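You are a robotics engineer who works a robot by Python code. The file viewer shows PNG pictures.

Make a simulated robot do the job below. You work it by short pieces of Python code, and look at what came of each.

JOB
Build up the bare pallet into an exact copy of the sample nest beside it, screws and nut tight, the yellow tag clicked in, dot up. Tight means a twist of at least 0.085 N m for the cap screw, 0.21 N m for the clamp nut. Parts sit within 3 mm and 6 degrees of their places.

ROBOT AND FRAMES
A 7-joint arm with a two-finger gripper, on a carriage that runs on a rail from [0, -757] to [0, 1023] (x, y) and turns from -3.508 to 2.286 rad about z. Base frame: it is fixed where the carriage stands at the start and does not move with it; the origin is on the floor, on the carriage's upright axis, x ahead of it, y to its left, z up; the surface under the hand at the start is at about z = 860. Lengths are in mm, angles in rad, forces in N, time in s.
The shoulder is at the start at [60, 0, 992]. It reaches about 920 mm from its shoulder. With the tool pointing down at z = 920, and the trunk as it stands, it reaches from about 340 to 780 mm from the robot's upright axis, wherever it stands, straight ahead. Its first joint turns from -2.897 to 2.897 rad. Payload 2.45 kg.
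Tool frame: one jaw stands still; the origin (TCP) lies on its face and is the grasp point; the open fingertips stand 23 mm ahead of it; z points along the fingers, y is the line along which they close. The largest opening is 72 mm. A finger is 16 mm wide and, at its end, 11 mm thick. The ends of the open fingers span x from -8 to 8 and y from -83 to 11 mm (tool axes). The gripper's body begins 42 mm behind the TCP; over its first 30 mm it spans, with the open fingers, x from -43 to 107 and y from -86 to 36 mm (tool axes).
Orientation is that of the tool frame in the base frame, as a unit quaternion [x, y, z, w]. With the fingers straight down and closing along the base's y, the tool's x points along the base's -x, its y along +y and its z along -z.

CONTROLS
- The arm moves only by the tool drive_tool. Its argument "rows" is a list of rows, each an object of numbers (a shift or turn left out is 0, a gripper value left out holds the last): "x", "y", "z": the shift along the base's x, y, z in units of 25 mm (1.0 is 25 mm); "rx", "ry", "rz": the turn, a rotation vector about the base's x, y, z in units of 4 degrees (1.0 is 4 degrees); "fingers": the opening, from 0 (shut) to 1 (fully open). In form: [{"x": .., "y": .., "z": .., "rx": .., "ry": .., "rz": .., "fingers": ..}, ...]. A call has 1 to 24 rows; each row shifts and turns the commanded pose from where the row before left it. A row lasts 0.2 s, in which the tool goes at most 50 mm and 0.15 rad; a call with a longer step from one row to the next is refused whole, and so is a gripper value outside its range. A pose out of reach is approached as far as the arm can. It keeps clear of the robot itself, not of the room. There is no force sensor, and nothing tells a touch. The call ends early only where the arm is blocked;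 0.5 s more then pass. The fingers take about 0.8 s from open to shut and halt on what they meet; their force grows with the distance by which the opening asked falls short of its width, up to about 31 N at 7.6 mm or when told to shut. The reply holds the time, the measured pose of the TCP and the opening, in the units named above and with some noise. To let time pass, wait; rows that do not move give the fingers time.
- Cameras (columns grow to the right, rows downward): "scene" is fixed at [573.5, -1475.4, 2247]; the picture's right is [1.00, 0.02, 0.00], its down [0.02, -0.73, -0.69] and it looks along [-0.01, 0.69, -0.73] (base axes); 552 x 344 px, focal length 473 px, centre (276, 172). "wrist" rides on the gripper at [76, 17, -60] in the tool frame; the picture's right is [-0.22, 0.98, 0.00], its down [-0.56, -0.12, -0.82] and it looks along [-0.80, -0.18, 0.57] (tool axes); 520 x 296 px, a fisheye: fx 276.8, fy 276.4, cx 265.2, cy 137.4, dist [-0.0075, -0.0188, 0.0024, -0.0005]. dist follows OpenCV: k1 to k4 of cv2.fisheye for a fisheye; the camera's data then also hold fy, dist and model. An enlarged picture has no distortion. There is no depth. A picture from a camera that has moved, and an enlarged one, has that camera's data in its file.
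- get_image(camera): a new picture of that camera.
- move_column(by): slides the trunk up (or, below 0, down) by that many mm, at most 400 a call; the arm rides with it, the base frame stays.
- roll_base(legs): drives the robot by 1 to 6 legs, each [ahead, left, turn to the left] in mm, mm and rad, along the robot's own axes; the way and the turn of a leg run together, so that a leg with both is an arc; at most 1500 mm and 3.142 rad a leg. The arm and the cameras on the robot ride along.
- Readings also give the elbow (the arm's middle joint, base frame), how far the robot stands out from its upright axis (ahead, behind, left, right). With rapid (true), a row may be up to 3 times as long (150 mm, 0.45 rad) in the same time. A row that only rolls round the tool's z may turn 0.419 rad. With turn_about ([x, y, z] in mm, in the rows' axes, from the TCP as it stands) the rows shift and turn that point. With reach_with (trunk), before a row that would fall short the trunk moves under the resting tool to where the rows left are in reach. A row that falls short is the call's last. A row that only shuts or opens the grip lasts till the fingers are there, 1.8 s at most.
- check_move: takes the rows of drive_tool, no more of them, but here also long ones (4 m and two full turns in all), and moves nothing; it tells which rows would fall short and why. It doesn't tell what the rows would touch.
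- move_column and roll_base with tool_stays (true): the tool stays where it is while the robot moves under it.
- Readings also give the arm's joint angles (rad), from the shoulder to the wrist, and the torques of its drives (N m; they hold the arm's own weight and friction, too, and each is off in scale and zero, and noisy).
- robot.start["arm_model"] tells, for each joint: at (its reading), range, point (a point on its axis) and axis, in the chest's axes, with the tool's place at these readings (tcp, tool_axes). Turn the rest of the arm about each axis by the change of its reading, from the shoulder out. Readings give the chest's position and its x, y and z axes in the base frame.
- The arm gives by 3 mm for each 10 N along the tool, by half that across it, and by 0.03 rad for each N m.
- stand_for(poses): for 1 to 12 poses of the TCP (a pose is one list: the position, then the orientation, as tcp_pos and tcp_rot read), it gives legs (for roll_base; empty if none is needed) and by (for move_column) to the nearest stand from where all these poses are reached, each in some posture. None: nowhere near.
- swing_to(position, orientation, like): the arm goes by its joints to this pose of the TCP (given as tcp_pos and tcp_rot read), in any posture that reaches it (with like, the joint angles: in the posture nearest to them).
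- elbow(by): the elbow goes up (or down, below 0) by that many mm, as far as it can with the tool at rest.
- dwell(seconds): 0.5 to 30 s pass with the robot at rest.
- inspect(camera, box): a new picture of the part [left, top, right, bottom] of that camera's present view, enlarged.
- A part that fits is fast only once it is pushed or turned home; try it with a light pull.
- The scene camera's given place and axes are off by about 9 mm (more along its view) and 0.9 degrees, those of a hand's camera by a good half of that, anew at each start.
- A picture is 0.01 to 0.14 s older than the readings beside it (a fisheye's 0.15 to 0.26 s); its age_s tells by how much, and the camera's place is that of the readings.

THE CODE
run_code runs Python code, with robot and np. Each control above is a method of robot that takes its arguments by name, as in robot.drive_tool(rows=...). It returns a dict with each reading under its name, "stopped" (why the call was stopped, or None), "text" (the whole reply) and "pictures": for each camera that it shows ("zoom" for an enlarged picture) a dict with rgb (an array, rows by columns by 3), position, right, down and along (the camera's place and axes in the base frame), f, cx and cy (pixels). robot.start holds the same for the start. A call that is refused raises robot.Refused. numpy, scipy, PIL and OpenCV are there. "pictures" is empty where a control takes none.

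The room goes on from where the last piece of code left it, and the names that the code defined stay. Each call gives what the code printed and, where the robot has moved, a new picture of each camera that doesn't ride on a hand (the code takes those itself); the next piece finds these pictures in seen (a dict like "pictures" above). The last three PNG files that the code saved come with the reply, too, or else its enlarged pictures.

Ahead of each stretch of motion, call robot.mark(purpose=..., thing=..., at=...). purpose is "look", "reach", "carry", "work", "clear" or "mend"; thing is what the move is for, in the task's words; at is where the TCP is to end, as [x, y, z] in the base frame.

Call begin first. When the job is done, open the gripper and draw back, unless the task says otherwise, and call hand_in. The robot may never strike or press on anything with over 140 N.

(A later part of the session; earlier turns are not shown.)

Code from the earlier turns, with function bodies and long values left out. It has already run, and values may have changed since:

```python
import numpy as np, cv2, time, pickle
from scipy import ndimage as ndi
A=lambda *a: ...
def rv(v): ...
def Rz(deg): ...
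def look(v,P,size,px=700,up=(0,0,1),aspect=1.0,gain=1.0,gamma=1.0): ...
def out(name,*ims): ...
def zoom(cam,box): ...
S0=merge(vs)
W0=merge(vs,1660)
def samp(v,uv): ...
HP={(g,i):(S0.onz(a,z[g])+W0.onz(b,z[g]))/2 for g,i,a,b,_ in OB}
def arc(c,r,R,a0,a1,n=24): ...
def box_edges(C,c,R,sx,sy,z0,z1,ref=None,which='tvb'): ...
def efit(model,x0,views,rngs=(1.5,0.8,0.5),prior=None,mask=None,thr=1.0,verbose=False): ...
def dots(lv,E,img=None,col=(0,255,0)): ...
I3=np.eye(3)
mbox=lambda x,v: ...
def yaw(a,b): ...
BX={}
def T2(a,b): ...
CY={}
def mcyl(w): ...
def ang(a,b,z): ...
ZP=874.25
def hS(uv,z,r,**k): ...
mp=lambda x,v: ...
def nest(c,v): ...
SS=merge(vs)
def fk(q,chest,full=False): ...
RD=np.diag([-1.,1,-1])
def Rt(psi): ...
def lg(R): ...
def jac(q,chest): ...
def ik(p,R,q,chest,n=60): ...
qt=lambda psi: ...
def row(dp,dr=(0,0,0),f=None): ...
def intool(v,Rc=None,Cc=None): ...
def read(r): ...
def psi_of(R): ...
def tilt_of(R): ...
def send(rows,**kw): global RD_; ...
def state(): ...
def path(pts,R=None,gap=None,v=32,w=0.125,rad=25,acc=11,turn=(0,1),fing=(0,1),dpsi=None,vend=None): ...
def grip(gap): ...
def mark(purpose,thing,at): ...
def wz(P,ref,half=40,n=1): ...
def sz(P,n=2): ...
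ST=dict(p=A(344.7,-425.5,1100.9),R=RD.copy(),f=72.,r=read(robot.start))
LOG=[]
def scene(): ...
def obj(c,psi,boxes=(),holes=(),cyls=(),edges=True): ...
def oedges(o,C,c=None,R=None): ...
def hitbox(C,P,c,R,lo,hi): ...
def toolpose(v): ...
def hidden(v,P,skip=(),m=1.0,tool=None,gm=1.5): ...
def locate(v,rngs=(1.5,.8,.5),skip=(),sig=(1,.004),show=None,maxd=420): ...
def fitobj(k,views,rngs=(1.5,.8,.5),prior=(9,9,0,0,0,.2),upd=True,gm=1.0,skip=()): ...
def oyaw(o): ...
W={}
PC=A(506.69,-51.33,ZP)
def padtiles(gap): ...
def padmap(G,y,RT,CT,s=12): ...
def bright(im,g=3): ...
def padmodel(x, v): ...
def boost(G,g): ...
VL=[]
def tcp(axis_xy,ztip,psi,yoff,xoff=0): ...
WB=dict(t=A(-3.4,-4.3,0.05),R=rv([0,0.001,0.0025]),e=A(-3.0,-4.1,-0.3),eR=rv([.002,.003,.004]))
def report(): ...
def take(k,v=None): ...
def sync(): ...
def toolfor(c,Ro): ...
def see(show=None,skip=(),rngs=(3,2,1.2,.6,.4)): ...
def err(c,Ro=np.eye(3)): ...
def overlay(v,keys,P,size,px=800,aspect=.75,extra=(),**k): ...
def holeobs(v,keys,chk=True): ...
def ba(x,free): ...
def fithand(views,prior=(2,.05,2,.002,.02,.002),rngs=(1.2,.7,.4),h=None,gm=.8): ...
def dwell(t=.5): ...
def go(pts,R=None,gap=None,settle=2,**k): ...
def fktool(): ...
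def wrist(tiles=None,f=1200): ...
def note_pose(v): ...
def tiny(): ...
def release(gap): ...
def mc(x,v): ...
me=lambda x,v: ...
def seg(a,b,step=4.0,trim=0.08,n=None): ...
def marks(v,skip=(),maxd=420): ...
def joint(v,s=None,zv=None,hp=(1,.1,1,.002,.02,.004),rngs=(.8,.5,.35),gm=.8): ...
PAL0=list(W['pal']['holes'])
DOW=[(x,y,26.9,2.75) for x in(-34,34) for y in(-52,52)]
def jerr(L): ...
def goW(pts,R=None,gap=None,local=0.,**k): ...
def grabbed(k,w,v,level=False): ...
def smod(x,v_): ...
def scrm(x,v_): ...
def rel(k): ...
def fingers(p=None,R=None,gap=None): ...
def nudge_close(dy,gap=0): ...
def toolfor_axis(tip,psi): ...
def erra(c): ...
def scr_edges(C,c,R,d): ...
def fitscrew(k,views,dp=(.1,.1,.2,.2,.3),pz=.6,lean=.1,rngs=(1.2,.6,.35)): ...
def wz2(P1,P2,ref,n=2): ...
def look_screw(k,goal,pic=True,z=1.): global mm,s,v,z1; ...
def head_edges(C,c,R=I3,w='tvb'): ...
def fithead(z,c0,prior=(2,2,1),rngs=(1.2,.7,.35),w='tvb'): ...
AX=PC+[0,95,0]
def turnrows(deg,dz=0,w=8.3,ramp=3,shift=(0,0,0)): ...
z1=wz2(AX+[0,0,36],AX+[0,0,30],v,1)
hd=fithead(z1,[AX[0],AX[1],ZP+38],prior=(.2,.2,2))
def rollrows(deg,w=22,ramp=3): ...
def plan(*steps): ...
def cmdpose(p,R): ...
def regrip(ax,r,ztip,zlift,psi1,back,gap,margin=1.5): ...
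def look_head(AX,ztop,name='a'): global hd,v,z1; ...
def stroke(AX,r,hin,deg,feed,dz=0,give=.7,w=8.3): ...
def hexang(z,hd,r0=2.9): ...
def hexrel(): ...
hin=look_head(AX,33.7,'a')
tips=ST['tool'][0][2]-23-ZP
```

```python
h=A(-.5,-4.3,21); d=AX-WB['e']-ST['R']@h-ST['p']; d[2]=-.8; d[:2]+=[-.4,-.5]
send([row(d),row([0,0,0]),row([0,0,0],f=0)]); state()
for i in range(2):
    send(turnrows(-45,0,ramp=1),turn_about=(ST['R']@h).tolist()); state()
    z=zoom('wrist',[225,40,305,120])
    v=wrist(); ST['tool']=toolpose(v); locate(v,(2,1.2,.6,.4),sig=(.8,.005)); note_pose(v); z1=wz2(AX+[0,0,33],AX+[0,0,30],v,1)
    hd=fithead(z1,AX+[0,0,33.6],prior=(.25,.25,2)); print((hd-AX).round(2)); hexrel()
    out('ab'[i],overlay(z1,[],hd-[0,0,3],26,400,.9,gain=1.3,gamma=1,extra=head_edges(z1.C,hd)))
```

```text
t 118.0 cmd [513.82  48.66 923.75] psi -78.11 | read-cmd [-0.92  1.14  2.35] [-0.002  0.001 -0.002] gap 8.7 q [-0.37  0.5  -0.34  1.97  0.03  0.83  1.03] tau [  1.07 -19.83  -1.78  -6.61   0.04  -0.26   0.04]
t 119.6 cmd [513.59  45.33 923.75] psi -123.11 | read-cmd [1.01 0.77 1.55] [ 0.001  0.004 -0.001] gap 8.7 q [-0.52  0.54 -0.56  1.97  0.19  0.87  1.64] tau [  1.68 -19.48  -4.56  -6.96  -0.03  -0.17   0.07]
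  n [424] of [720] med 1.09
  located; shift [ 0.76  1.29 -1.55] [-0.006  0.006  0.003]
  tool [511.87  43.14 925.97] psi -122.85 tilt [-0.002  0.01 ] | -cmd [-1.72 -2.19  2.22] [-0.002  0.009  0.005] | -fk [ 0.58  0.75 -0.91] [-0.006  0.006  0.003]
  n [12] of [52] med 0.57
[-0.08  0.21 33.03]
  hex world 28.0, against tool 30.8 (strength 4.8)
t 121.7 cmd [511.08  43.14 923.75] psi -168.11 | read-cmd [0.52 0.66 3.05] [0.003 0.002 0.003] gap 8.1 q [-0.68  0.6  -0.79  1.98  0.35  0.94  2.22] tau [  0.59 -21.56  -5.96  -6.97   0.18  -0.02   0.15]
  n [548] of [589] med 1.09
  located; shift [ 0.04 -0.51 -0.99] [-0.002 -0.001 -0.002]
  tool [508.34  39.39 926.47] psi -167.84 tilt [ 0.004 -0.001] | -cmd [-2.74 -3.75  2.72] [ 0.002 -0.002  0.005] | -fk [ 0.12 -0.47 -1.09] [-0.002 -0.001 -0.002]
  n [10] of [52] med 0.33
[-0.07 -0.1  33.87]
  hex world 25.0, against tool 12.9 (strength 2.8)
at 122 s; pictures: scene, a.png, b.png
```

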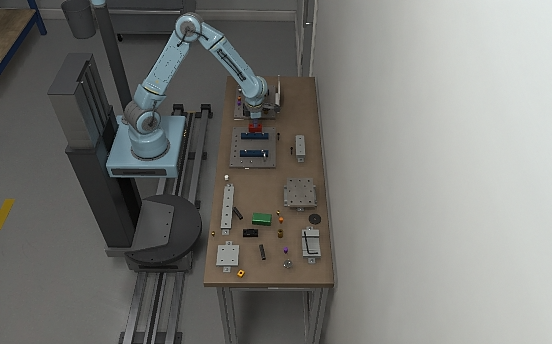

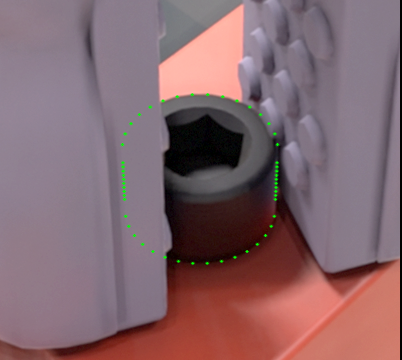

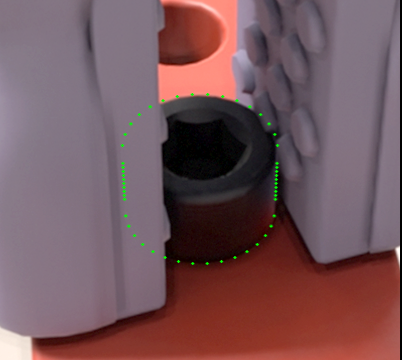

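```python
T=[]
for i in range(4):
    r=robot.dwell(seconds=.5); ST['r']=read(r); T.append(ST['r']['tau'][6]); print(ST['r']['tau'],ST['r']['q'][6],ST['r']['gap'])
print([ (round(d['t']),d['tau'][6]) for d in LOG])
tiny()
```

```text
[  0.7  -20.5   -5.58  -7.4    0.24  -0.04   0.07] 2.224 8.1
[  0.91 -21.56  -5.53  -7.21   0.15   0.1    0.1 ] 2.224 8.1
[  1.11 -21.7   -5.39  -7.49   0.31  -0.07   0.04] 2.224 8.1
[  0.83 -20.68  -5.56  -7.94   0.16   0.05   0.07] 2.224 8.1
[(3, np.float64(0.01)), (5, np.float64(0.14)), (6, np.float64(0.03)), (9, np.float64(0.13)), (10, np.float64(-0.02)), (12, np.float64(-0.04)), (13, np.float64(-0.04)), (15, np.float64(0.1)), (16, np.float64(0.08)), (17, np.float64(0.08)), (20, np.float64(0.03)), (22, np.float64(0.14)), (23, np.float64(0.06)), (26, np.float64(0.06)), (28, np.float64(0.0)), (28, np.float64(0.01)), (32, np.float64(0.01)), (34, np.float64(0.04)), (35, np.float64(0.08)), (39, np.float64(0.05)), (40, np.float64(0.03)), (41, np.float64(0.08)), (46, np.float64(0.05)), (47, np.float64(0.08)), (48, np.float64(0.05)), (50, np.float64(0.06)), (54, np.float64(0.02)), (59, np.float64(-0.01)), (60, np.float64(0.1)), (65, np.float64(0.09)), (66, np.float64(0.0)), (67, np.float64(0.07)), (72, np.float64(0.1)), (77, np.float64(0.1)), (77, np.float64(0.1)), (82, np.float64(0.14)), (84, np.float64(0.06)), (85, np.float64(0.02)), (90, np.float64(0.09)), (94, np.float64(0.06)), (95, np.float64(0.13)), (100, np.float64(0.12)), (101, np.float64(0.03)), (103, np.float64(0.08)), (108, np.float64(0.09)), (112, np.float64(0.12)), (113, np.float64(0.13)), (117, np.float64(0.06)), (118, np.float64(0.04)), (120, np.float64(0.07)), (122, np.float64(0.15))]
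at 124 s; pictures: scene, a.png
```

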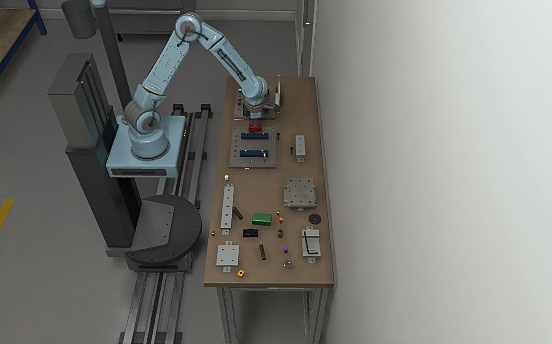

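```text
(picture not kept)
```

```python
r0=ST['r']; pf0=fktool()[0]
mark('work','cap screw',ST['tool'][0])
go([ST['p']+[0,0,10.5]],v=4,acc=3,settle=1)
r1=ST['r']; pf1=fktool()[0]
def force(r1,tau0):
    p,R,J=jac(r1['q'],A(0,ST.get('by',0),992)); Jv=J[:3]/1000
    return np.linalg.lstsq(Jv.T[:6],(r1['tau']-tau0)[:6],rcond=None)[0]
print('rose',(pf1-pf0).round(2),'force by torques',force(r1,A(.9,-21.1,-5.5,-7.5,.2,0,.07)).round(1))
v=see(rngs=(2,1.2,.6,.4)); z1=wz2(AX+[0,0,33],AX+[0,0,30],v,1); hd=fithead(z1,AX+[0,0,33.6],prior=(.25,.25,2)); p,R=ST['tool']; print((hd-AX).round(2),((hd-[0,0,3]-p)@R).round(2))
out('a',overlay(z1,[],hd-[0,0,3],26,400,.9,gain=1.3,gamma=1,extra=head_edges(z1.C,hd)))
```

```text
4 rows; t 125.6 cmd [511.08  43.14 934.25] psi -168.11 | read-cmd [-0.48 -0.04  2.75] [ 0.003 -0.     0.003] gap 0.0 q [-0.69  0.58 -0.8   1.97  0.32  0.96  2.23] tau [  1.44 -18.28  -3.91  -5.88   0.21  -0.01   0.  ]
rose [ 0.44  0.63 11.33] force by torques [ 0.5 -0.1 -8. ]
  n [565] of [622] med 1.05
  located; shift [ 0.06 -0.68  0.8 ] [-0.001 -0.004 -0.002]
  tool [508.21  39.68 938.91] psi -167.87 tilt [ 0.004 -0.003] | -cmd [-2.87 -3.47  4.66] [ 0.003 -0.004  0.004] | -fk [ 0.33 -0.64  0.46] [-0.001 -0.004 -0.002]
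  n [23] of [52] med 0.6
[-0.13 -0.19 33.88] [-0.95 -3.95 33.79]
at 126 s; pictures: scene, a.png
```

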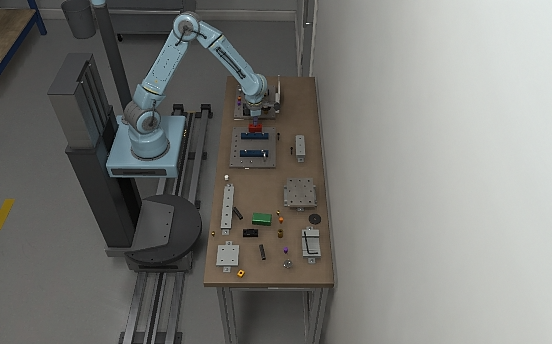

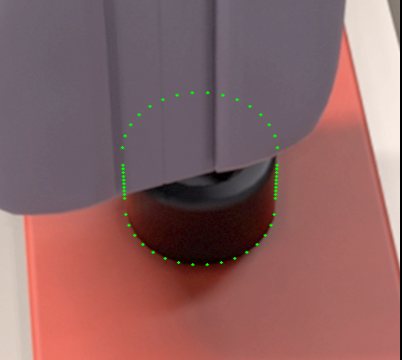

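```python
print(ST['raw']['text'].split('\n')[8:])
W['scrC']=obj(AX+[0,0,-5.05],0,cyls=[(0,0,4.95,33.1,38.7,'')])
mark('reach','tag holder',[505,-476,890])
rows=plan(lambda:path([ST['p']+[0,-10,30]],gap=33,v=16,acc=10),lambda:rollrows(168))
send(rows); state()
r=robot.roll_base(legs=[[0,-300,0]]); print(r['text'])
```

```text
['trunk travel left (down, up): [-475.0, 115.0]', 'robot x, y, heading: [-0.4, -2.7, -0.003]', 'stands out: [619.0, 228.0, 1233.0, 967.0]', 'chest position: [-0.1, 0.7, 992.0]', 'chest axes: [[1.0, 0.0, -0.0001], [0.0, 1.0, 0.0], [0.0001, 0.0, 1.0]]']
t 128.8 cmd [511.08  33.14 964.25] psi -0.11 | read-cmd [0.32 1.16 2.35] [-0.003  0.005  0.   ] gap 32.7 q [-0.12  0.41 -0.06  1.94 -0.21  0.93 -0.2 ] tau [  1.08 -18.58  -0.65  -6.05  -0.05  -0.11   0.08]
clock: 130.9
tcp_pos: [510.0, -256.4, 967.0]
tcp_rot: [0.0, 1.0, -0.001, -0.003]
finger_gap: 32.7
joint angles: [-0.124, 0.407, -0.059, 1.944, -0.211, 0.927, -0.195]
joint torques: [1.03, -18.54, -1.49, -6.27, -0.17, 0.06, 0.06]
elbow: [254.0, -276.5, 1349.8]
trunk travel left (down, up): [-474.0, 116.0]
robot x, y, heading: [1.4, -295.0, 0.007]
stands out: [565.0, 228.0, 1529.0, 673.0]
chest position: [0.6, -294.6, 991.1]
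chest axes: [[1.0, 0.0072, -0.0001], [-0.0072, 1.0, -0.0001], [0.0001, 0.0001, 1.0]]
at 131 s; pictures: scene
```

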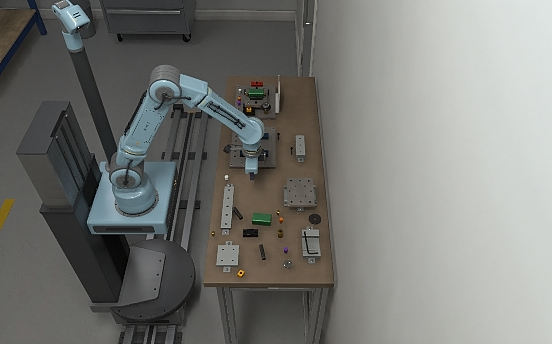

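```python
ST['r']=read(r); ST['raw']=r
BR=rv([0,0,.0072]); BT=A(0.3,-294.7,-.3)
ST['p']=BR@ST['p']+BT; ST['R']=BR@ST['R']
def fktool():
    p,R=fk(ST['r']['q'],A(0,0,992)); return BR@p+BT+WB['t'],WB['R']@BR@R
WB['t']=A(-3.3,-4.2,.2); WB['e']=A(-3.1,-3.9,2.0)
v=see(show='b'); W3=v
S2=scene(); d=np.abs(cv2.GaussianBlur(S2.img,(0,0),1).astype(int)-cv2.GaussianBlur(S0.img,(0,0),1)).max(2)
out('a',cv2.resize(np.hstack([S2.img[250:1330,180:980],np.dstack([(d*2).clip(0,255).astype(np.uint8)]*3)[250:1330,180:980]]),None,fx=.65,fy=.65,interpolation=cv2.INTER_AREA))
```

```text
n [438] of [656] med 1.03
  located; shift [-0.97 -2.03  1.3 ] [0.002 0.006 0.002]
  tool [ 506.38 -261.64  968.16] psi 0.46 tilt [0.005 0.011] | -cmd [-4.75 -3.76  4.21] [0.004 0.01  0.003] | -fk [-1.3  -1.75  0.82] [0.002 0.006 0.002]
at 131 s; pictures: b.png, a.png
```

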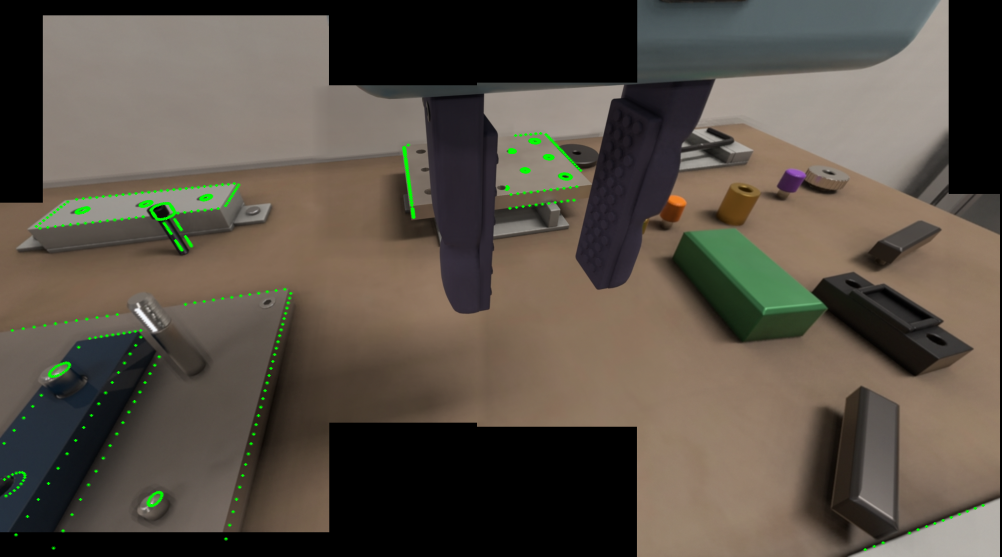

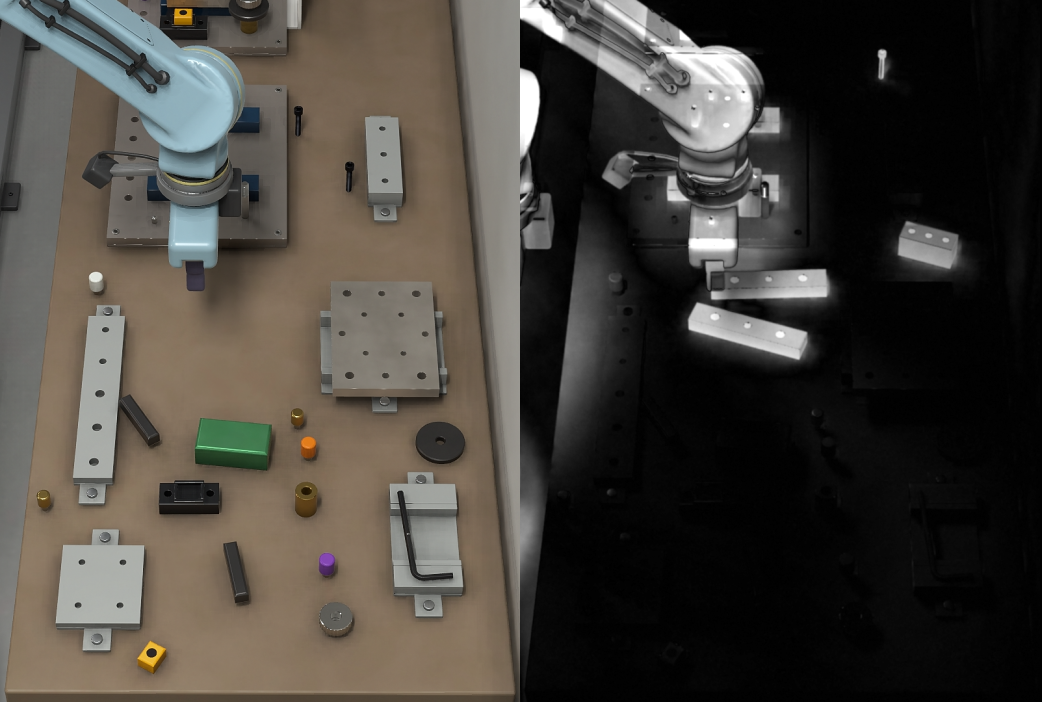

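```python
locate(W3,(8,6,4,2.5,1.5,.8,.4),sig=(5,.01)); VL.pop(); print(toolpose(W3)[0],fktool()[0]); ST['tool']=fktool()
def cham(x,v_,ch=1.2):
    c=[x[0],x[1],0]; R=Rz(x[2]); E=box_edges(v_.C,c,R,x[3],x[4],x[5],x[6]-ch,which='vb')
    return E+box_edges(v_.C,c,R,x[3]-2*ch,x[4]-2*ch,x[5],x[6],which='t')
BX['green']=efit(lambda x,q:cham(x,q,1.5),[544.5,-429.5,-6.5,67,36,860,884],[S0,W3],(3,2,1,.6),prior=[9,9,9,9,9,9,9]); print('green',BX['green'])
hm=lambda x,q: box_edges(q.C,[x[0],x[1],0],Rz(x[2]),x[3],x[4],x[5],x[6],which='vb')+[e for s_ in(-1,1) for e in [arc(A(x[0],x[1],x[6])+Rz(x[2])@A(19*s_,0,0),x[7],I3,0,360),seg(A(x[0],x[1],x[6])+Rz(x[2])@A(s_*x[3]/2,-11,0),A(x[0],x[1],x[6])+Rz(x[2])@A(s_*x[3]/2,11,0))]]
BX['holder']=efit(hm,[505.3,-488.2,.7,54,24,860,875,3.4],[S0,W3],(3,2,1,.6),prior=[9,9,9,9,9,9,9,9]); print('holder',BX['holder'])
for k in('rail1','rail2'):
    BX[k]=efit(cham,[*BX[k][:3],56,12,868.3,880],[S0,W0,W3],(1.5,1,.6)); print(k,BX[k])
ims=[overlay(W3,[],[*BX[k][:2],872],90,400,.8,extra=m(BX[k],W3),gain=2) for k,m in(('green',lambda x,q:cham(x,q,1.5)),('holder',hm),('rail1',cham),('rail2',cham))]
out('a',*ims)
zh=wz([*BX['holder'][:2],872],W3,n=2); zt=wz(PC+[44,-86,36],W3,n=2)
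out('b',look(zh,[*BX['holder'][:2],872],60,700,aspect=.8,gain=2.5,gamma=.7).img,look(zt,PC+[44,-86,30],45,500,aspect=1.12,gain=1.3).img)
```

```text
n [639] of [655] med 0.77
  located; shift [ 0.   -0.33 -1.67] [-0.002 -0.005 -0.005]
[ 506.558 -262.468  966.864] [ 507.673 -259.893  967.34 ]
green [ 544.191 -429.794   -5.881   66.546   35.154  860.017  886.312]
holder [ 505.181 -488.789    0.727   53.683   23.676  858.592  876.076    3.31 ]
rail1 [ 455.521 -403.183  -57.899   55.357   12.335  868.483  880.341]
rail2 [ 548.911 -570.334  -78.092   55.315   11.898  867.988  880.136]
at 131 s; pictures: a.png, b.png
```

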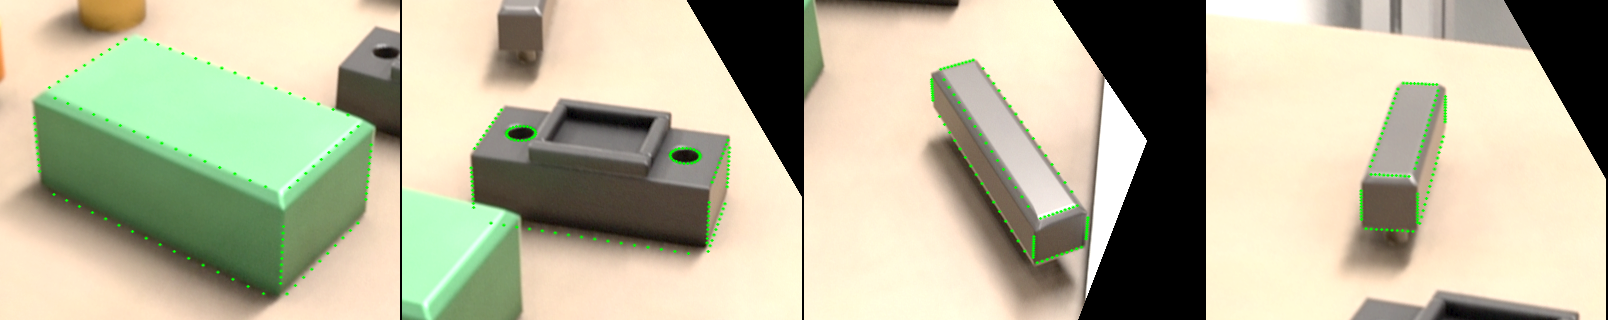

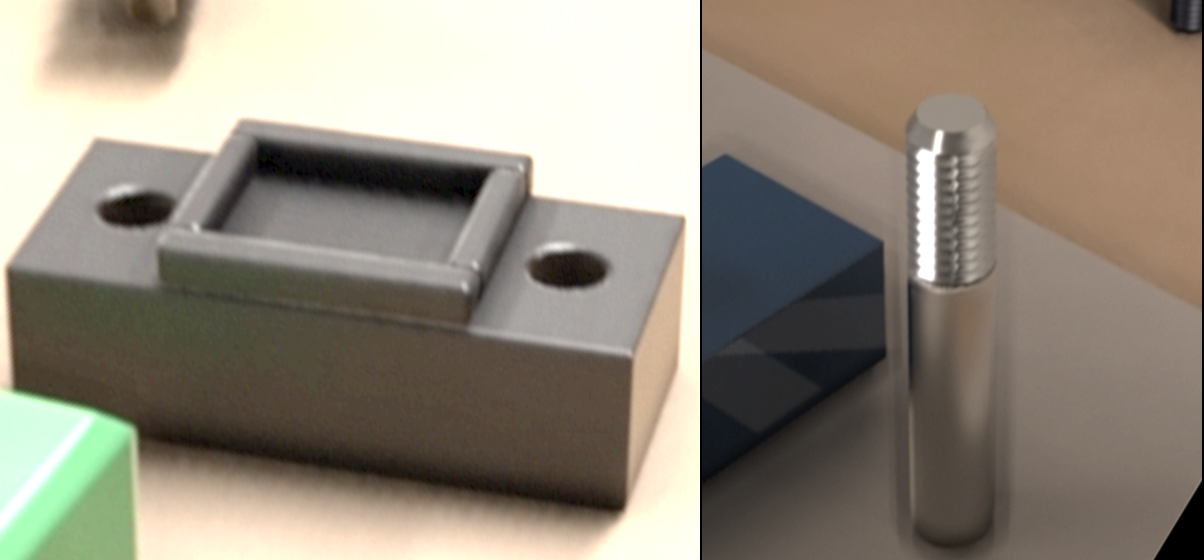

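```python
W['holder']=obj([505.2,-488.7,860],.73,[(0,0,53.8,23.8,.1,15.9,'tvb'),(0,0,26,22,16,20.5,'')],[(x,0,15.92,3.42) for x in(-19,19)])
W['green']=obj([544.2,-429.75,860],-5.9,[(0,0,66.8,35.6,.2,24,'v'),(0,0,63.6,32.4,0,26,'')])
RAIL=[(0,0,55.7,11.9,0,10.7,'vb'),(0,0,53.3,9.5,0,12,'t')]
for k in('rail1','rail2'): W[k]=obj([*BX[k][:2],868.15],BX[k][2],RAIL)
for k in('white','purple','orange'): W[k]=obj([*CY[k][:2],860],0,cyls=[(0,0,6.93,9.05,24.1,'tvb')])
for k in('pin1','pin2'): W[k]=obj([*CY[k][:2],860],0,cyls=[(0,0,5.95,10.1,22,'tvb')])
W['spacer']=obj([*CY['spacer'][:2],860],0,cyls=[(0,0,9.95,0,27.4,'tv')])
W['nut']=obj([*CY['nut'][:2],860],0,cyls=[(0,0,13.95,4.5,14.7,'')])
W['washer']=obj([*CY['washer'][:2],860],0,cyls=[(0,0,23.5,.7,6,'')])
W['tag']=obj([*BX['tag'][:2],860],BX['tag'][2],[(0,0,20,16,0,14,'')])
def adapt(a=.35):
    WB['e']=(1-a)*WB['e']+a*ST['e']; p,R=ST['tool']; WB['t']=WB['t']+a*(p-fktool()[0]); print('  e',WB['e'].round(2),'t',WB['t'].round(2))
WB['e']=A(-3.6,-4.3,2.2)
o=W['holder']; psi=oyaw(o); g=tcp(o['c'],864,psi,13.3); p1=ST['tool'][0]
goW([[g[0],g[1],p1[2]-20],g+[0,0,21]],Rt(psi),rad=40,acc=7)
v=see(show='b'); rel('holder'); adapt()
out('a',overlay(v,['holder'],o['c']+[0,0,12],90,500))
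```

```text
12 rows; t 133.9 cmd [ 508.63 -471.1   905.8 ] psi 0.62 | read-cmd [-0.03  1.    3.6 ] [ 0.003  0.005 -0.001] gap 32.7 q [ 0.32  0.56 -0.09  1.9  -0.14  0.81 -0.66] tau [  1.65 -20.73  -0.72  -5.93  -0.13  -0.04  -0.02]
  n [833] of [897] med 0.79
  located; shift [-0.67 -1.38 -0.52] [-0.002 -0.001 -0.001]
  tool [ 504.95 -475.27  909.21] psi 0.58 tilt [0.002 0.005] | -cmd [-3.68 -4.17  3.41] [ 0.003  0.006 -0.001] | -fk [-0.61 -1.52 -0.4 ] [-0.002 -0.001 -0.001]
  holder in tool [ -0.36 -13.54  49.18]
  e [-3.63 -4.25  2.62] t [-3.51 -4.73  0.06]
at 134 s; pictures: scene, b.png, a.png
```

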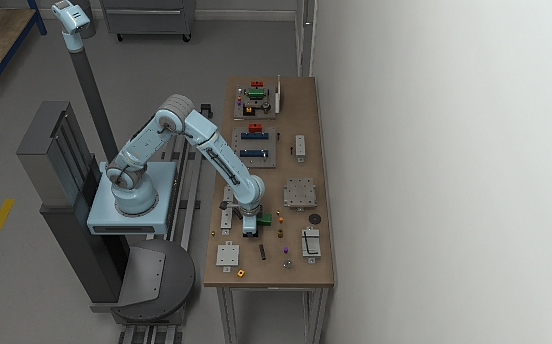

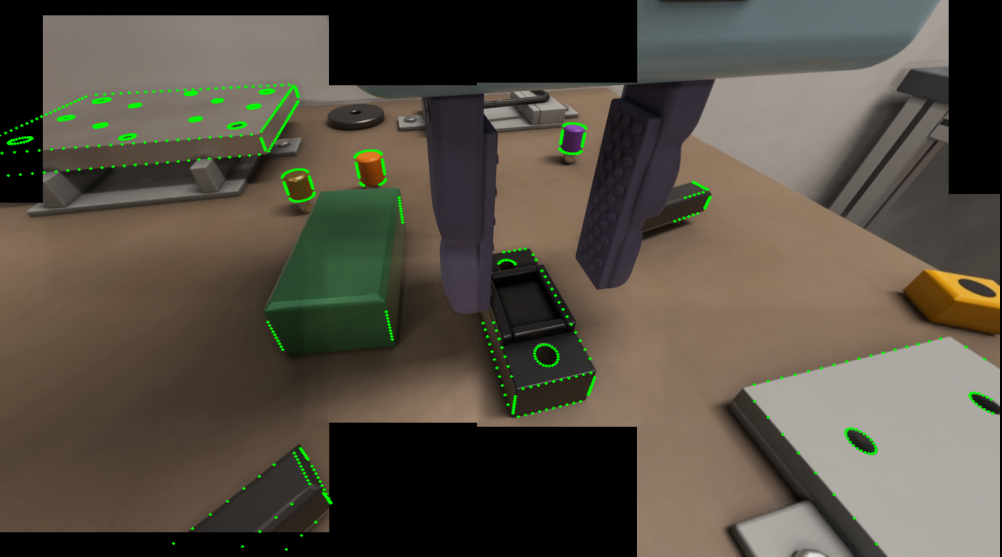

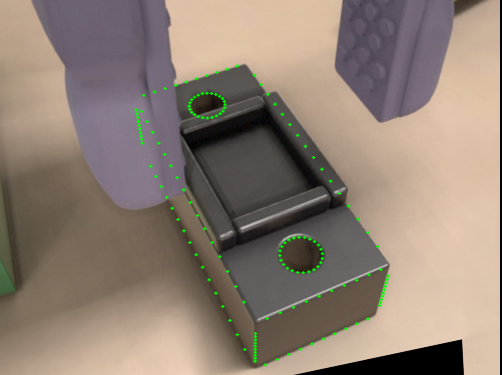

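```python
WB['e'][2]=3.1; WB['t']=A(-3.7,-5.3,-.1)
goW([g+[0,0,16],g],Rt(psi),local=.5,v=12,acc=6,rad=3,settle=0)
grip(0); assert 22<ST['r']['gap']<25
v=see(rngs=(2,1.2,.6,.4),skip=('holder',))
grabbed('holder',24,v)
goal=PC+[-30,-95,0]
p,R=toolfor(goal+[0,0,10.5],I3); p1=ST['tool'][0]
mark('carry','tag holder',toolfor(goal,I3)[0])
goW([p1+[0,0,55],[p[0],p[1],p1[2]+55],p],R,rad=28,turn=(.1,.85),acc=7)
v=see(); s=sz(o['c'],2); joint(v,s,rngs=(1.2,.8,.5,.35)); err(goal); adapt()
out('a',overlay(s,['holder'],o['c']+[0,0,6],100,500,.75),overlay(v,['holder'],o['c']+[0,0,8],90,500))
```

```text
4 rows; t 135.1 cmd [ 508.69 -471.19  883.75] psi 0.69 | read-cmd [-1.99  0.19  3.45] [ 0.004  0.007 -0.002] gap 32.7 q [ 0.32  0.59 -0.08  1.91 -0.12  0.74 -0.64] tau [  1.14 -21.76  -0.79  -5.03  -0.07  -0.06   0.1 ]
t 135.9 cmd [ 508.69 -471.19  883.75] psi 0.69 | read-cmd [-1.99  0.09  3.35] [ 0.004  0.007 -0.002] gap 23.3 q [ 0.32  0.59 -0.08  1.91 -0.12  0.74 -0.64] tau [  1.04 -21.18  -1.24  -5.46  -0.11   0.02   0.07]
  n [621] of [669] med 0.85
  located; shift [-0.63  0.28 -0.72] [-0.002  0.002 -0.002]
  tool [ 503.82 -474.93  886.94] psi 0.69 tilt [0.001 0.005] | -cmd [-4.86 -3.74  3.19] [ 0.003  0.009 -0.   ] | -fk [-0.77  0.04 -0.81] [-0.002  0.002 -0.002]
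  stood at [ -1.35 -13.81  26.92]
17 rows; t 139.8 cmd [ 479.11 -130.45  908.57] psi -0.11 | read-cmd [-0.81  0.45  3.33] [-0.001  0.008 -0.006] gap 23.3 q [-0.39  0.5  -0.04  2.   -0.17  0.76  0.16] tau [  0.6  -19.83  -1.14  -5.95  -0.2    0.13   0.11]
  n [684] of [731] med 1.12
  located; shift [-0.45  0.26 -0.69] [-0.     0.002  0.001]
  tool [ 474.42 -134.67  910.84] psi -0.33 tilt [-0.     0.013] | -cmd [-4.69 -4.23  2.26] [ 0.001  0.009 -0.004] | -fk [-0.55  0.31 -0.84] [-0.     0.002  0.001]
  n [675, 101, 68] of [725, 156, 156] med 1.1
  tool [ 474.4  -134.66  910.87] psi -0.33 tilt [-0.     0.013] | -cmd [-4.71 -4.21  2.29] [ 0.001  0.009 -0.004] | -fk [-0.57  0.32 -0.8 ] [-0.     0.002  0.001]
  in hand [ -1.53 -11.48  26.81] [ 0.001 -0.001  0.003]
  part - goal [-1.17  0.17  9.8 ] rot deg [-0.1   0.69 -0.49]
  e [-4.01 -4.24  2.82] t [-3.9  -5.19 -0.38]
at 140 s; pictures: scene, a.png
```

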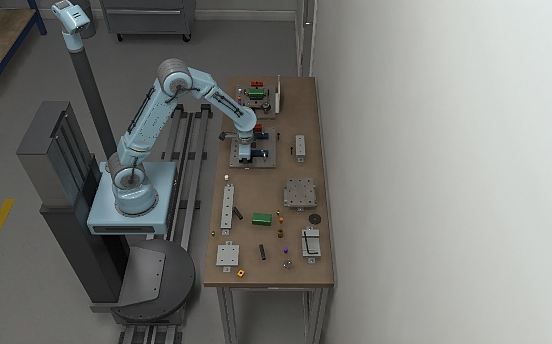

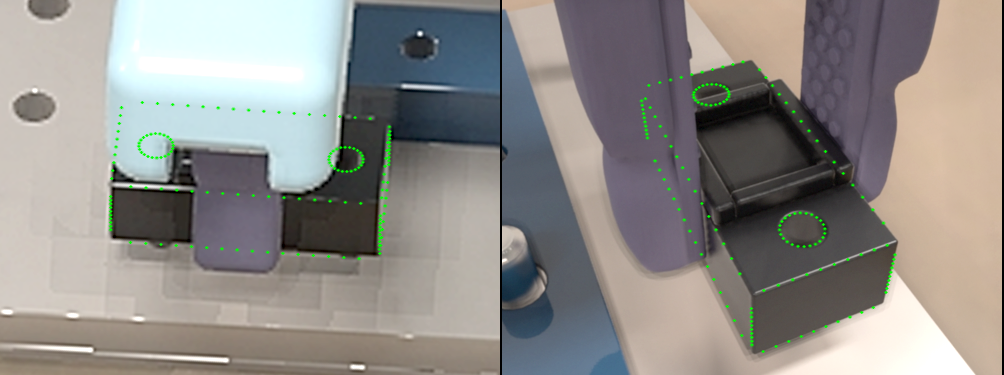

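```python
def adapt(a=.35):
    WB['e']=(1-a)*WB['e']+a*ST['e']; p,R=ST['tool']; WB['t']=WB['t']+a*(p-fktool()[0]); WB['eR']=rv((1-a)*lg(WB['eR'])+a*lg(ST['eR'])); print('  e',WB['e'].round(2),lg(WB['eR']).round(4),'t',WB['t'].round(2))
WB['eR']=rv([.002,.0075,-.001])
p,R=toolfor(goal+[0,0,-.6],I3)
goW([p+[0,0,9.6],p],R,local=.9,v=4,acc=1.5,rad=.5)
v=see(rngs=(1.5,.8,.4)); s=sz(o['c'],2); joint(v,s); err(goal)
out('a',overlay(s,['holder'],o['c']+[0,0,6],100,500,.75),overlay(v,['holder'],o['c']+[0,0,8],90,500))
```

```text
6 rows; t 141.5 cmd [ 479.79 -130.67  898.13] psi 0.36 | read-cmd [-0.99  0.67  2.47] [-0.003  0.004 -0.004] gap 23.3 q [-0.4   0.51 -0.04  2.02 -0.16  0.7   0.17] tau [  1.21 -19.46  -0.38  -5.31  -0.06   0.13   0.06]
  n [616] of [675] med 1.09
  located; shift [ 0.04  0.26 -0.08] [ 0. -0. -0.]
  tool [ 475.55 -134.46  901.01] psi 0.21 tilt [-0.001 -0.005] | -cmd [-4.24 -3.79  2.89] [-0.002  0.003 -0.003] | -fk [ 0.04  0.26 -0.08] [ 0. -0. -0.]
  n [619, 101, 60] of [673, 156, 156] med 1.06
  tool [ 475.55 -134.46  901.02] psi 0.21 tilt [-0.001 -0.005] | -cmd [-4.24 -3.78  2.89] [-0.002  0.003 -0.003] | -fk [ 0.03  0.26 -0.08] [ 0. -0. -0.]
  in hand [ -1.29 -11.37  26.63] [0.002 0.002 0.002]
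  part - goal [0.32 0.48 0.16] rot deg [-0.15 -0.17  0.08]
at 142 s; pictures: scene, a.png
```

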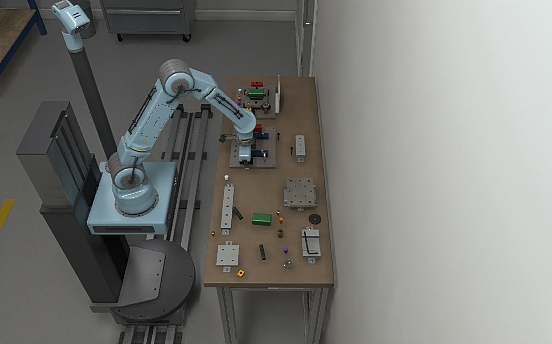

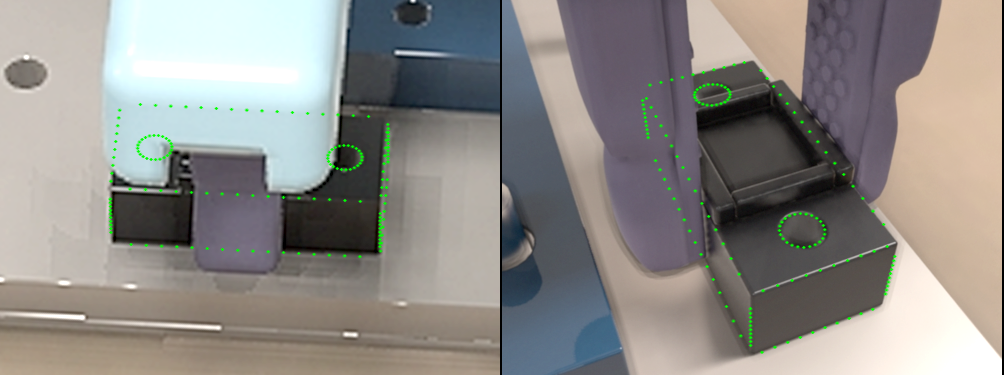

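```python
c=PC+[-30,300-95,0]
xt=efit(lambda x,q:[arc(c+[x[0],0,x[1]],x[2],I3,0,360)],[0,30,4.4],[SS],(3,2,1,.5)); print('sample dot: dx, height, r',xt,' loose dot height',HP['tg',0][2]-860)
W['holder']['c'][2]=ZP; W['holder']['R']=Rz(oyaw(W['holder'])); W['pal']['holes']=PAL0[:5]+DOW
mark('clear','tag holder',ST['tool'][0]+[0,1.5,45])
release(30)
o=W['tag']; o['holes']=[(0,0,14.3,4.45)]; o['c'][:2]=HP['tg',0][:2]; o['boxes']=[(0,0,19.9,15.9,.9,12.8,'vb')]
psi=oyaw(o); g=tcp(o['c'],867,psi,9.3); p1=ST['tool'][0]
mark('reach','yellow tag',g)
goW([p1+[0,1.2,6],p1+[0,1.2,38],[g[0],g[1],p1[2]+32],g+[0,0,12]],Rt(psi),gap=24,fing=(.2,1),rad=24,turn=(.15,.9),acc=7)
s=sz(PC+[-30,-95,0],3); fitobj('holder',[s])
v=see(show='b'); rel('tag'); adapt()
z1=wz(o['c']+[0,0,8],v); fitobj('tag',[z1],upd=False)
out('a',overlay(z1,['tag'],o['c']+[0,0,8],40,500,gain=1))
```

```text
sample dot: dx, height, r [ 0.033 30.459  4.254]  loose dot height 14.348414222371389
t 142.1 cmd [ 479.79 -130.67  898.13] psi 0.36 | read-cmd [-0.99  0.77  2.47] [-0.003  0.004 -0.004] gap 29.9 q [-0.4   0.51 -0.04  2.02 -0.16  0.7   0.17] tau [  1.23 -19.73  -0.8   -5.3   -0.03   0.     0.07]
22 rows; t 147.0 cmd [ 475.59 -642.83  899.18] psi 59.79 | read-cmd [-2.89  0.43  2.12] [-0.002  0.003 -0.001] gap 24.1 q [ 0.81  0.68  0.15  1.68 -0.38  0.92 -1.87] tau [  1.29 -23.29   0.2   -6.    -0.09  -0.28   0.09]
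  n [156] of [156] med 0.72
  fit holder moved [-0.17 -0.48  0.  ] [0.   0.   0.19] -> [ 476.83 -146.33  874.25] yaw 0.28
  n [675] of [680] med 0.89
  located; shift [-0.19 -0.42 -0.26] [-0.002  0.002 -0.001]
  tool [ 470.33 -647.75  900.66] psi 59.83 tilt [-0.004 -0.002] | -cmd [-5.26 -4.92  1.48] [-0.002  0.006  0.001] | -fk [-0.24 -0.57 -0.44] [-0.002  0.002 -0.001]
  tag in tool [-1.3 -9.9 40.7]
  e [-4.45 -4.48  2.35] [ 0.001  0.007 -0.   ] t [-3.99 -5.39 -0.54]
  n [60] of [74] med 0.58
  fit tag moved [0.01 0.04 0.  ] [0.   0.   0.01] -> [ 479.63 -651.72  860.  ] yaw 59.73
at 147 s; pictures: scene, b.png, a.png
```

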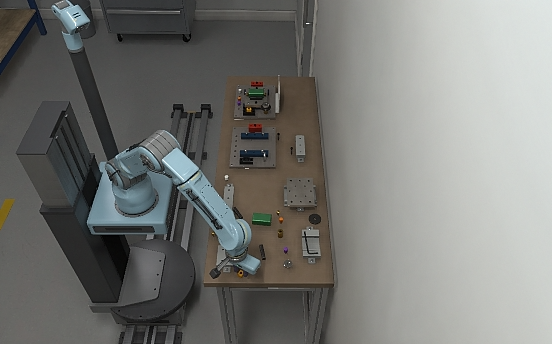

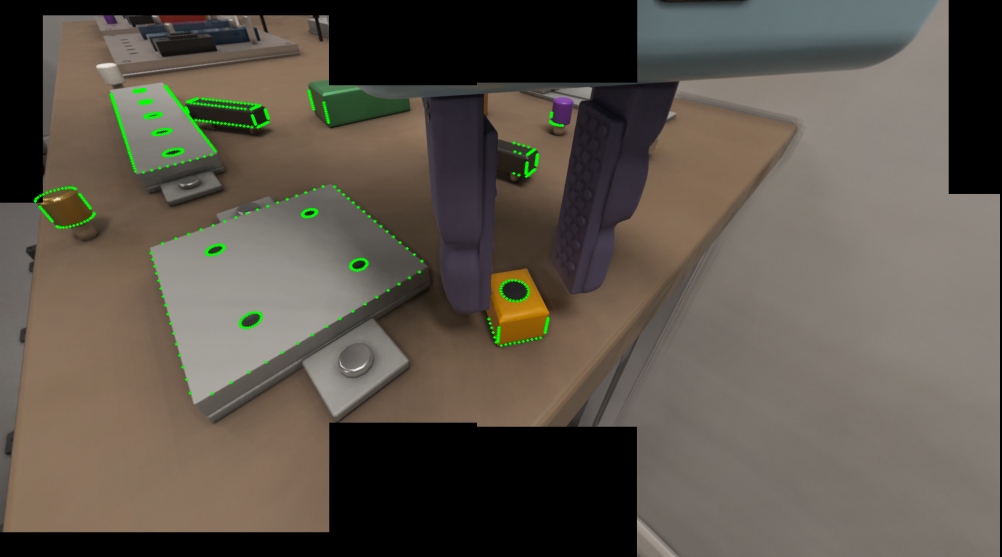

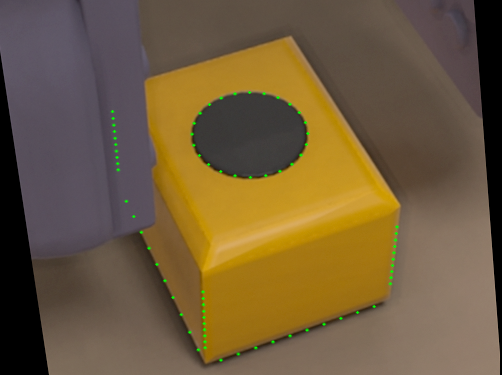

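```python
o['boxes']=[(0,0,20,16,.9,12.6,'vb')]
goW([g+[0,0,8],g],Rt(psi),local=.5,v=8,acc=5,rad=2,settle=0)
grip(0); assert 14<ST['r']['gap']<17
v=see(rngs=(2,1.2,.6,.4),skip=('tag',))
grabbed('tag',16,v)
H=W['holder']; goal=H['c']+[0,0,16.1]; Rg=H['R']
p,R=toolfor(goal+[0,0,7.5],Rg); p1=ST['tool'][0]
mark('carry','yellow tag',toolfor(goal,Rg)[0])
goW([p1+[0,0,56],[p[0],p[1],p1[2]+56],p],R,rad=28,turn=(.1,.85),acc=7)
v=see(); s=sz(o['c'],2); z1=wz2(o['c']+[0,0,8],o['c']+[-10,0,-5],v,1); z1=joint(v,s,z1,rngs=(1.2,.8,.5,.35)); err(goal,Rg); adapt()
out('a',overlay(s,['tag','holder'],o['c']+[0,0,0],70,500,.9),overlay(z1,['tag','holder'],o['c']+[-3,0,2],45,600,gain=1.4,gamma=1))
```

```text
3 rows; t 147.9 cmd [ 476.44 -642.37  888.08] psi 59.73 | read-cmd [-0.54  0.47  3.52] [-0.005  0.002  0.   ] gap 24.1 q [ 0.8   0.7   0.15  1.69 -0.37  0.89 -1.86] tau [  1.65 -23.94   0.66  -6.52   0.04  -0.21   0.04]
t 148.7 cmd [ 476.44 -642.37  888.08] psi 59.73 | read-cmd [-0.54  0.37  3.52] [-0.005  0.002  0.   ] gap 14.9 q [ 0.8   0.7   0.15  1.69 -0.37  0.89 -1.86] tau [  1.67 -24.09   0.33  -6.39  -0.01  -0.05   0.07]
  n [552] of [571] med 0.84
  located; shift [ 0.57 -0.42  0.64] [-0.004 -0.     0.001]
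  tool [ 472.21 -646.42  891.48] psi 59.77 tilt [-0.004 -0.002] | -cmd [-4.23 -4.05  3.4 ] [-0.005  0.004  0.001] | -fk [ 0.53 -0.57  0.46] [-0.004 -0.     0.001]
  stood at [ 0.8  -8.96 31.52]
22 rows; t 153.6 cmd [ 482.13 -134.22  927.02] psi 0.30 | read-cmd [-1.23 -1.38  2.28] [-0.003  0.004  0.001] gap 14.9 q [-0.35  0.46  0.01  1.99 -0.22  0.8   0.17] tau [  0.74 -19.64  -0.13  -5.79  -0.01   0.05   0.1 ]
  n [935] of [1006] med 1.14
  located; shift [-0.01  0.17  0.55] [-0.001  0.002 -0.001]
  tool [ 477.87 -139.01  929.42] psi 0.41 tilt [-0.002 -0.   ] | -cmd [-4.26 -4.79  2.41] [-0.001  0.004  0.002] | -fk [-0.15  0.07  0.41] [-0.001  0.002 -0.001]
  n [942, 53, 0] of [1015, 74, 74] med 1.1
  tool [ 477.87 -139.    929.41] psi 0.41 tilt [-0.002 -0.001] | -cmd [-4.25 -4.78  2.39] [-0.001  0.004  0.002] | -fk [-0.15  0.08  0.39] [-0.001  0.002 -0.001]
  in hand [ 0.35 -7.62 31.61] [-0.    -0.026  0.003]
  part - goal [ 0.77 -0.35  7.46] rot deg [-0.08 -1.54 -0.01]
  e [-4.38 -4.58  2.37] [-0.     0.006  0.   ] t [-4.04 -5.36 -0.4 ]
at 154 s; pictures: scene, a.png
```

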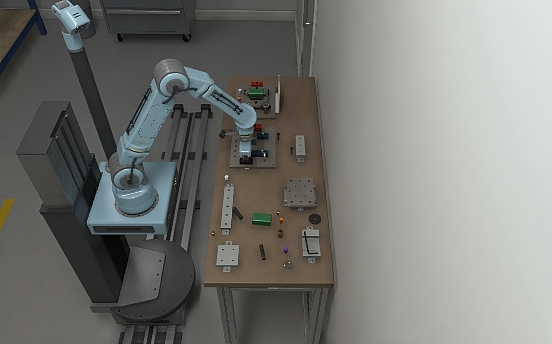

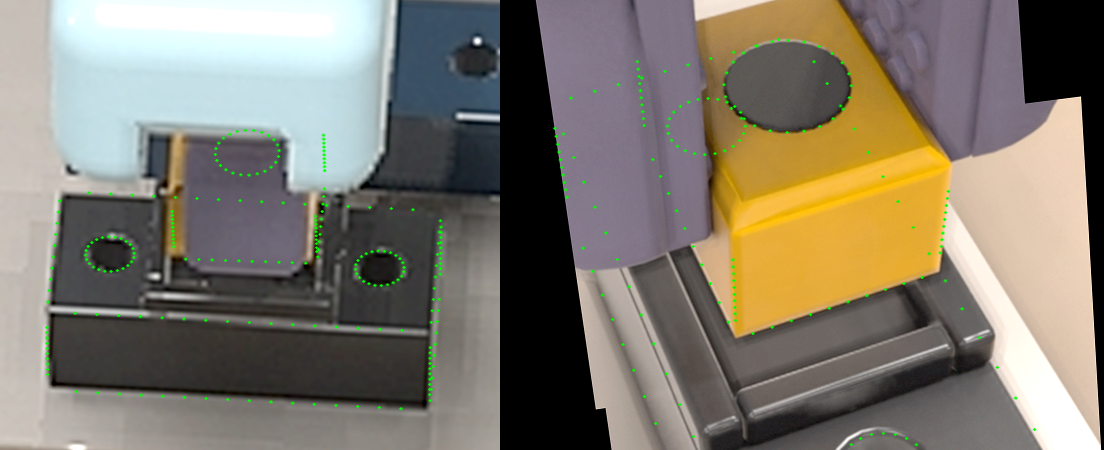

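```python
ST['hand']=(A(.8,-7.5,31.52),RD.copy()); o['boxes']=[(0,0,20,16,.5,12.6,'vb')]
s=sz(o['c'],4)
z1=joint(v,s,z1,hp=(1,.1,.3,.002,.002,.004),rngs=(.8,.5,.35),gm=-.8); err(goal,Rg)
def rim(x,q):
    c=H['c']; R=H['R']; f=lambda a,b:seg(c+R@A(a),c+R@A(b))
    return [f([-x[0],-7,x[2]],[-x[0],7,x[2]]),f([-9,x[1],x[2]],[0,x[1],x[2]])]
out('a',overlay(s,['tag'],o['c']+[0,0,0],45,500,.9),overlay(z1,['tag'],o['c']+[-3,0,2],45,600,gain=1.4,gamma=1,extra=[e for zz in(20.4,) for e in box_edges(z1.C,H['c'],H['R'],21,17,16,zz,which='t')]))
```

```text
n [942, 59, 2] of [1015, 74, 74] med 1.1
  tool [ 477.87 -139.    929.41] psi 0.41 tilt [-0.002 -0.001] | -cmd [-4.25 -4.78  2.4 ] [-0.001  0.004  0.002] | -fk [-0.1   0.05  0.26] [-0.001  0.002 -0.001]
  in hand [ 0.75 -7.56 31.61] [-0.001 -0.001  0.003]
  part - goal [ 0.36 -0.29  7.46] rot deg [-0.07 -0.06 -0.01]
at 154 s; pictures: a.png
```

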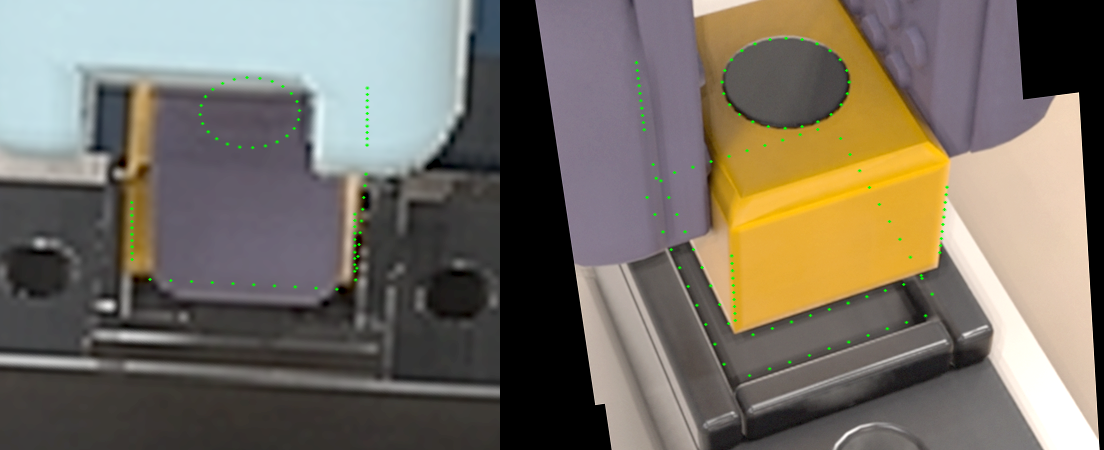

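```python
tau0=ST['r']['tau'].copy()
def force(r1,tau0):
    p,R,J=jac(r1['q'],A(0,0,992)); Jv=J[:3]/1000
    return np.linalg.lstsq(Jv.T[:6],(r1['tau']-tau0)[:6],rcond=None)[0]
mark('work','yellow tag',toolfor(goal,Rg)[0])
p0_=ST['p'].copy()
go([p0_+[-.1,.35,-2],p0_+[-.1,.35,-9.5]],v=3,acc=1.5,rad=.5)
def look_tag():
    global v,s,z1
    v=see(rngs=(1.5,.8,.4)); s=sz(o['c'],2); z1=wz2(o['c']+[0,0,8],o['c']+[-10,0,0],v,1)
    keep=o['boxes']; o['boxes']=[(0,0,20,16,5,12.6,'v')]
    z1=joint(v,None,z1,hp=(.3,.1,1,.002,.002,.004),rngs=(1.2,.8,.5,.35)); err(goal,Rg); o['boxes']=keep
    print('force',force(ST['r'],tau0).round(1))
    out('a',overlay(s,['tag','holder'],o['c']+[0,0,0],70,500,.9),overlay(z1,['tag'],o['c']+[-3,0,4],45,600,gain=1.4,gamma=1))
look_tag()
```

```text
6 rows; t 155.3 cmd [ 482.03 -133.87  917.52] psi 0.30 | read-cmd [-1.13  0.47  3.78] [-0.007  0.002 -0.001] gap 14.9 q [-0.36  0.48  0.01  2.   -0.22  0.78  0.18] tau [  0.03 -18.01   0.33  -5.46   0.17  -0.14   0.03]
  n [841] of [901] med 1.14
  located; shift [ 0.29 -0.51  0.47] [-0.    -0.    -0.003]
  tool [ 477.97 -138.44  921.49] psi 0.42 tilt [-0.006 -0.001] | -cmd [-4.06 -4.57  3.98] [-0.006  0.003  0.002] | -fk [ 0.25 -0.7   0.49] [-0.    -0.    -0.003]
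  n [859, 40] of [913, 54] med 1.16
  tool [ 477.96 -138.42  921.5 ] psi 0.42 tilt [-0.006 -0.001] | -cmd [-4.07 -4.55  3.99] [-0.006  0.003  0.002] | -fk [ 0.23 -0.67  0.5 ] [-0.    -0.    -0.002]
  in hand [ 0.96 -7.52 31.41] [-0.001 -0.001  0.005]
  part - goal [ 0.24  0.19 -0.21] rot deg [-0.33 -0.1  -0.15]
force [ 0.8  1.7 -3.8]
at 155 s; pictures: scene, a.png
```

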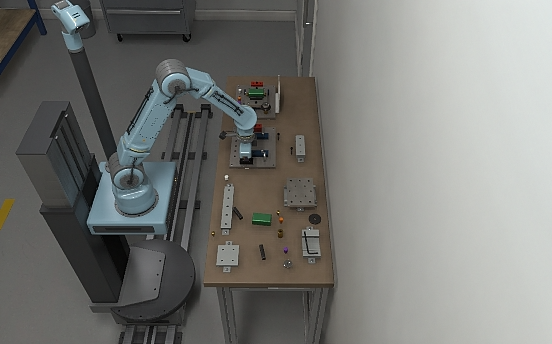

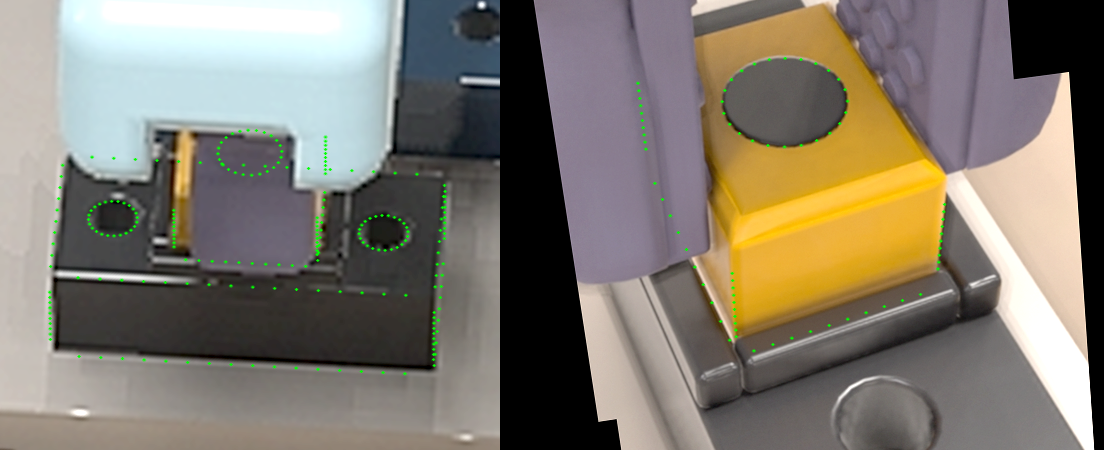

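```python
go([ST['p']+[0,0,-6]],v=3,acc=2,settle=3)
look_tag()
```

```text
4 rows; t 156.8 cmd [ 482.03 -133.87  911.52] psi 0.30 | read-cmd [-1.13  0.67  9.58] [-0.009  0.     0.003] gap 14.9 q [-0.36  0.48  0.    1.99 -0.22  0.78  0.18] tau [ -0.8  -11.25   1.52  -2.91   0.57  -0.44   0.07]
  n [856] of [911] med 1.19
  located; shift [-0.85 -0.45  0.74] [ 0.001 -0.001  0.   ]
  tool [ 477.96 -138.08  921.33] psi 0.39 tilt [-0.009 -0.004] | -cmd [-4.07 -4.21  9.82] [-0.008 -0.     0.002] | -fk [-0.81 -0.4   0.77] [ 0.001 -0.001  0.   ]
  n [867, 40] of [920, 54] med 1.16
  tool [ 477.93 -138.21  921.34] psi 0.40 tilt [-0.009 -0.004] | -cmd [-4.09 -4.34  9.82] [-0.008 -0.     0.002] | -fk [-0.84 -0.53  0.78] [ 0.001 -0.001  0.   ]
  in hand [ 1.17 -7.44 31.07] [-0.    -0.001  0.009]
  part - goal [ 0.12  0.4  -0.02] rot deg [-0.48 -0.29 -0.39]
force [  2.2   4.7 -19.1]
at 157 s; pictures: scene, a.png
```

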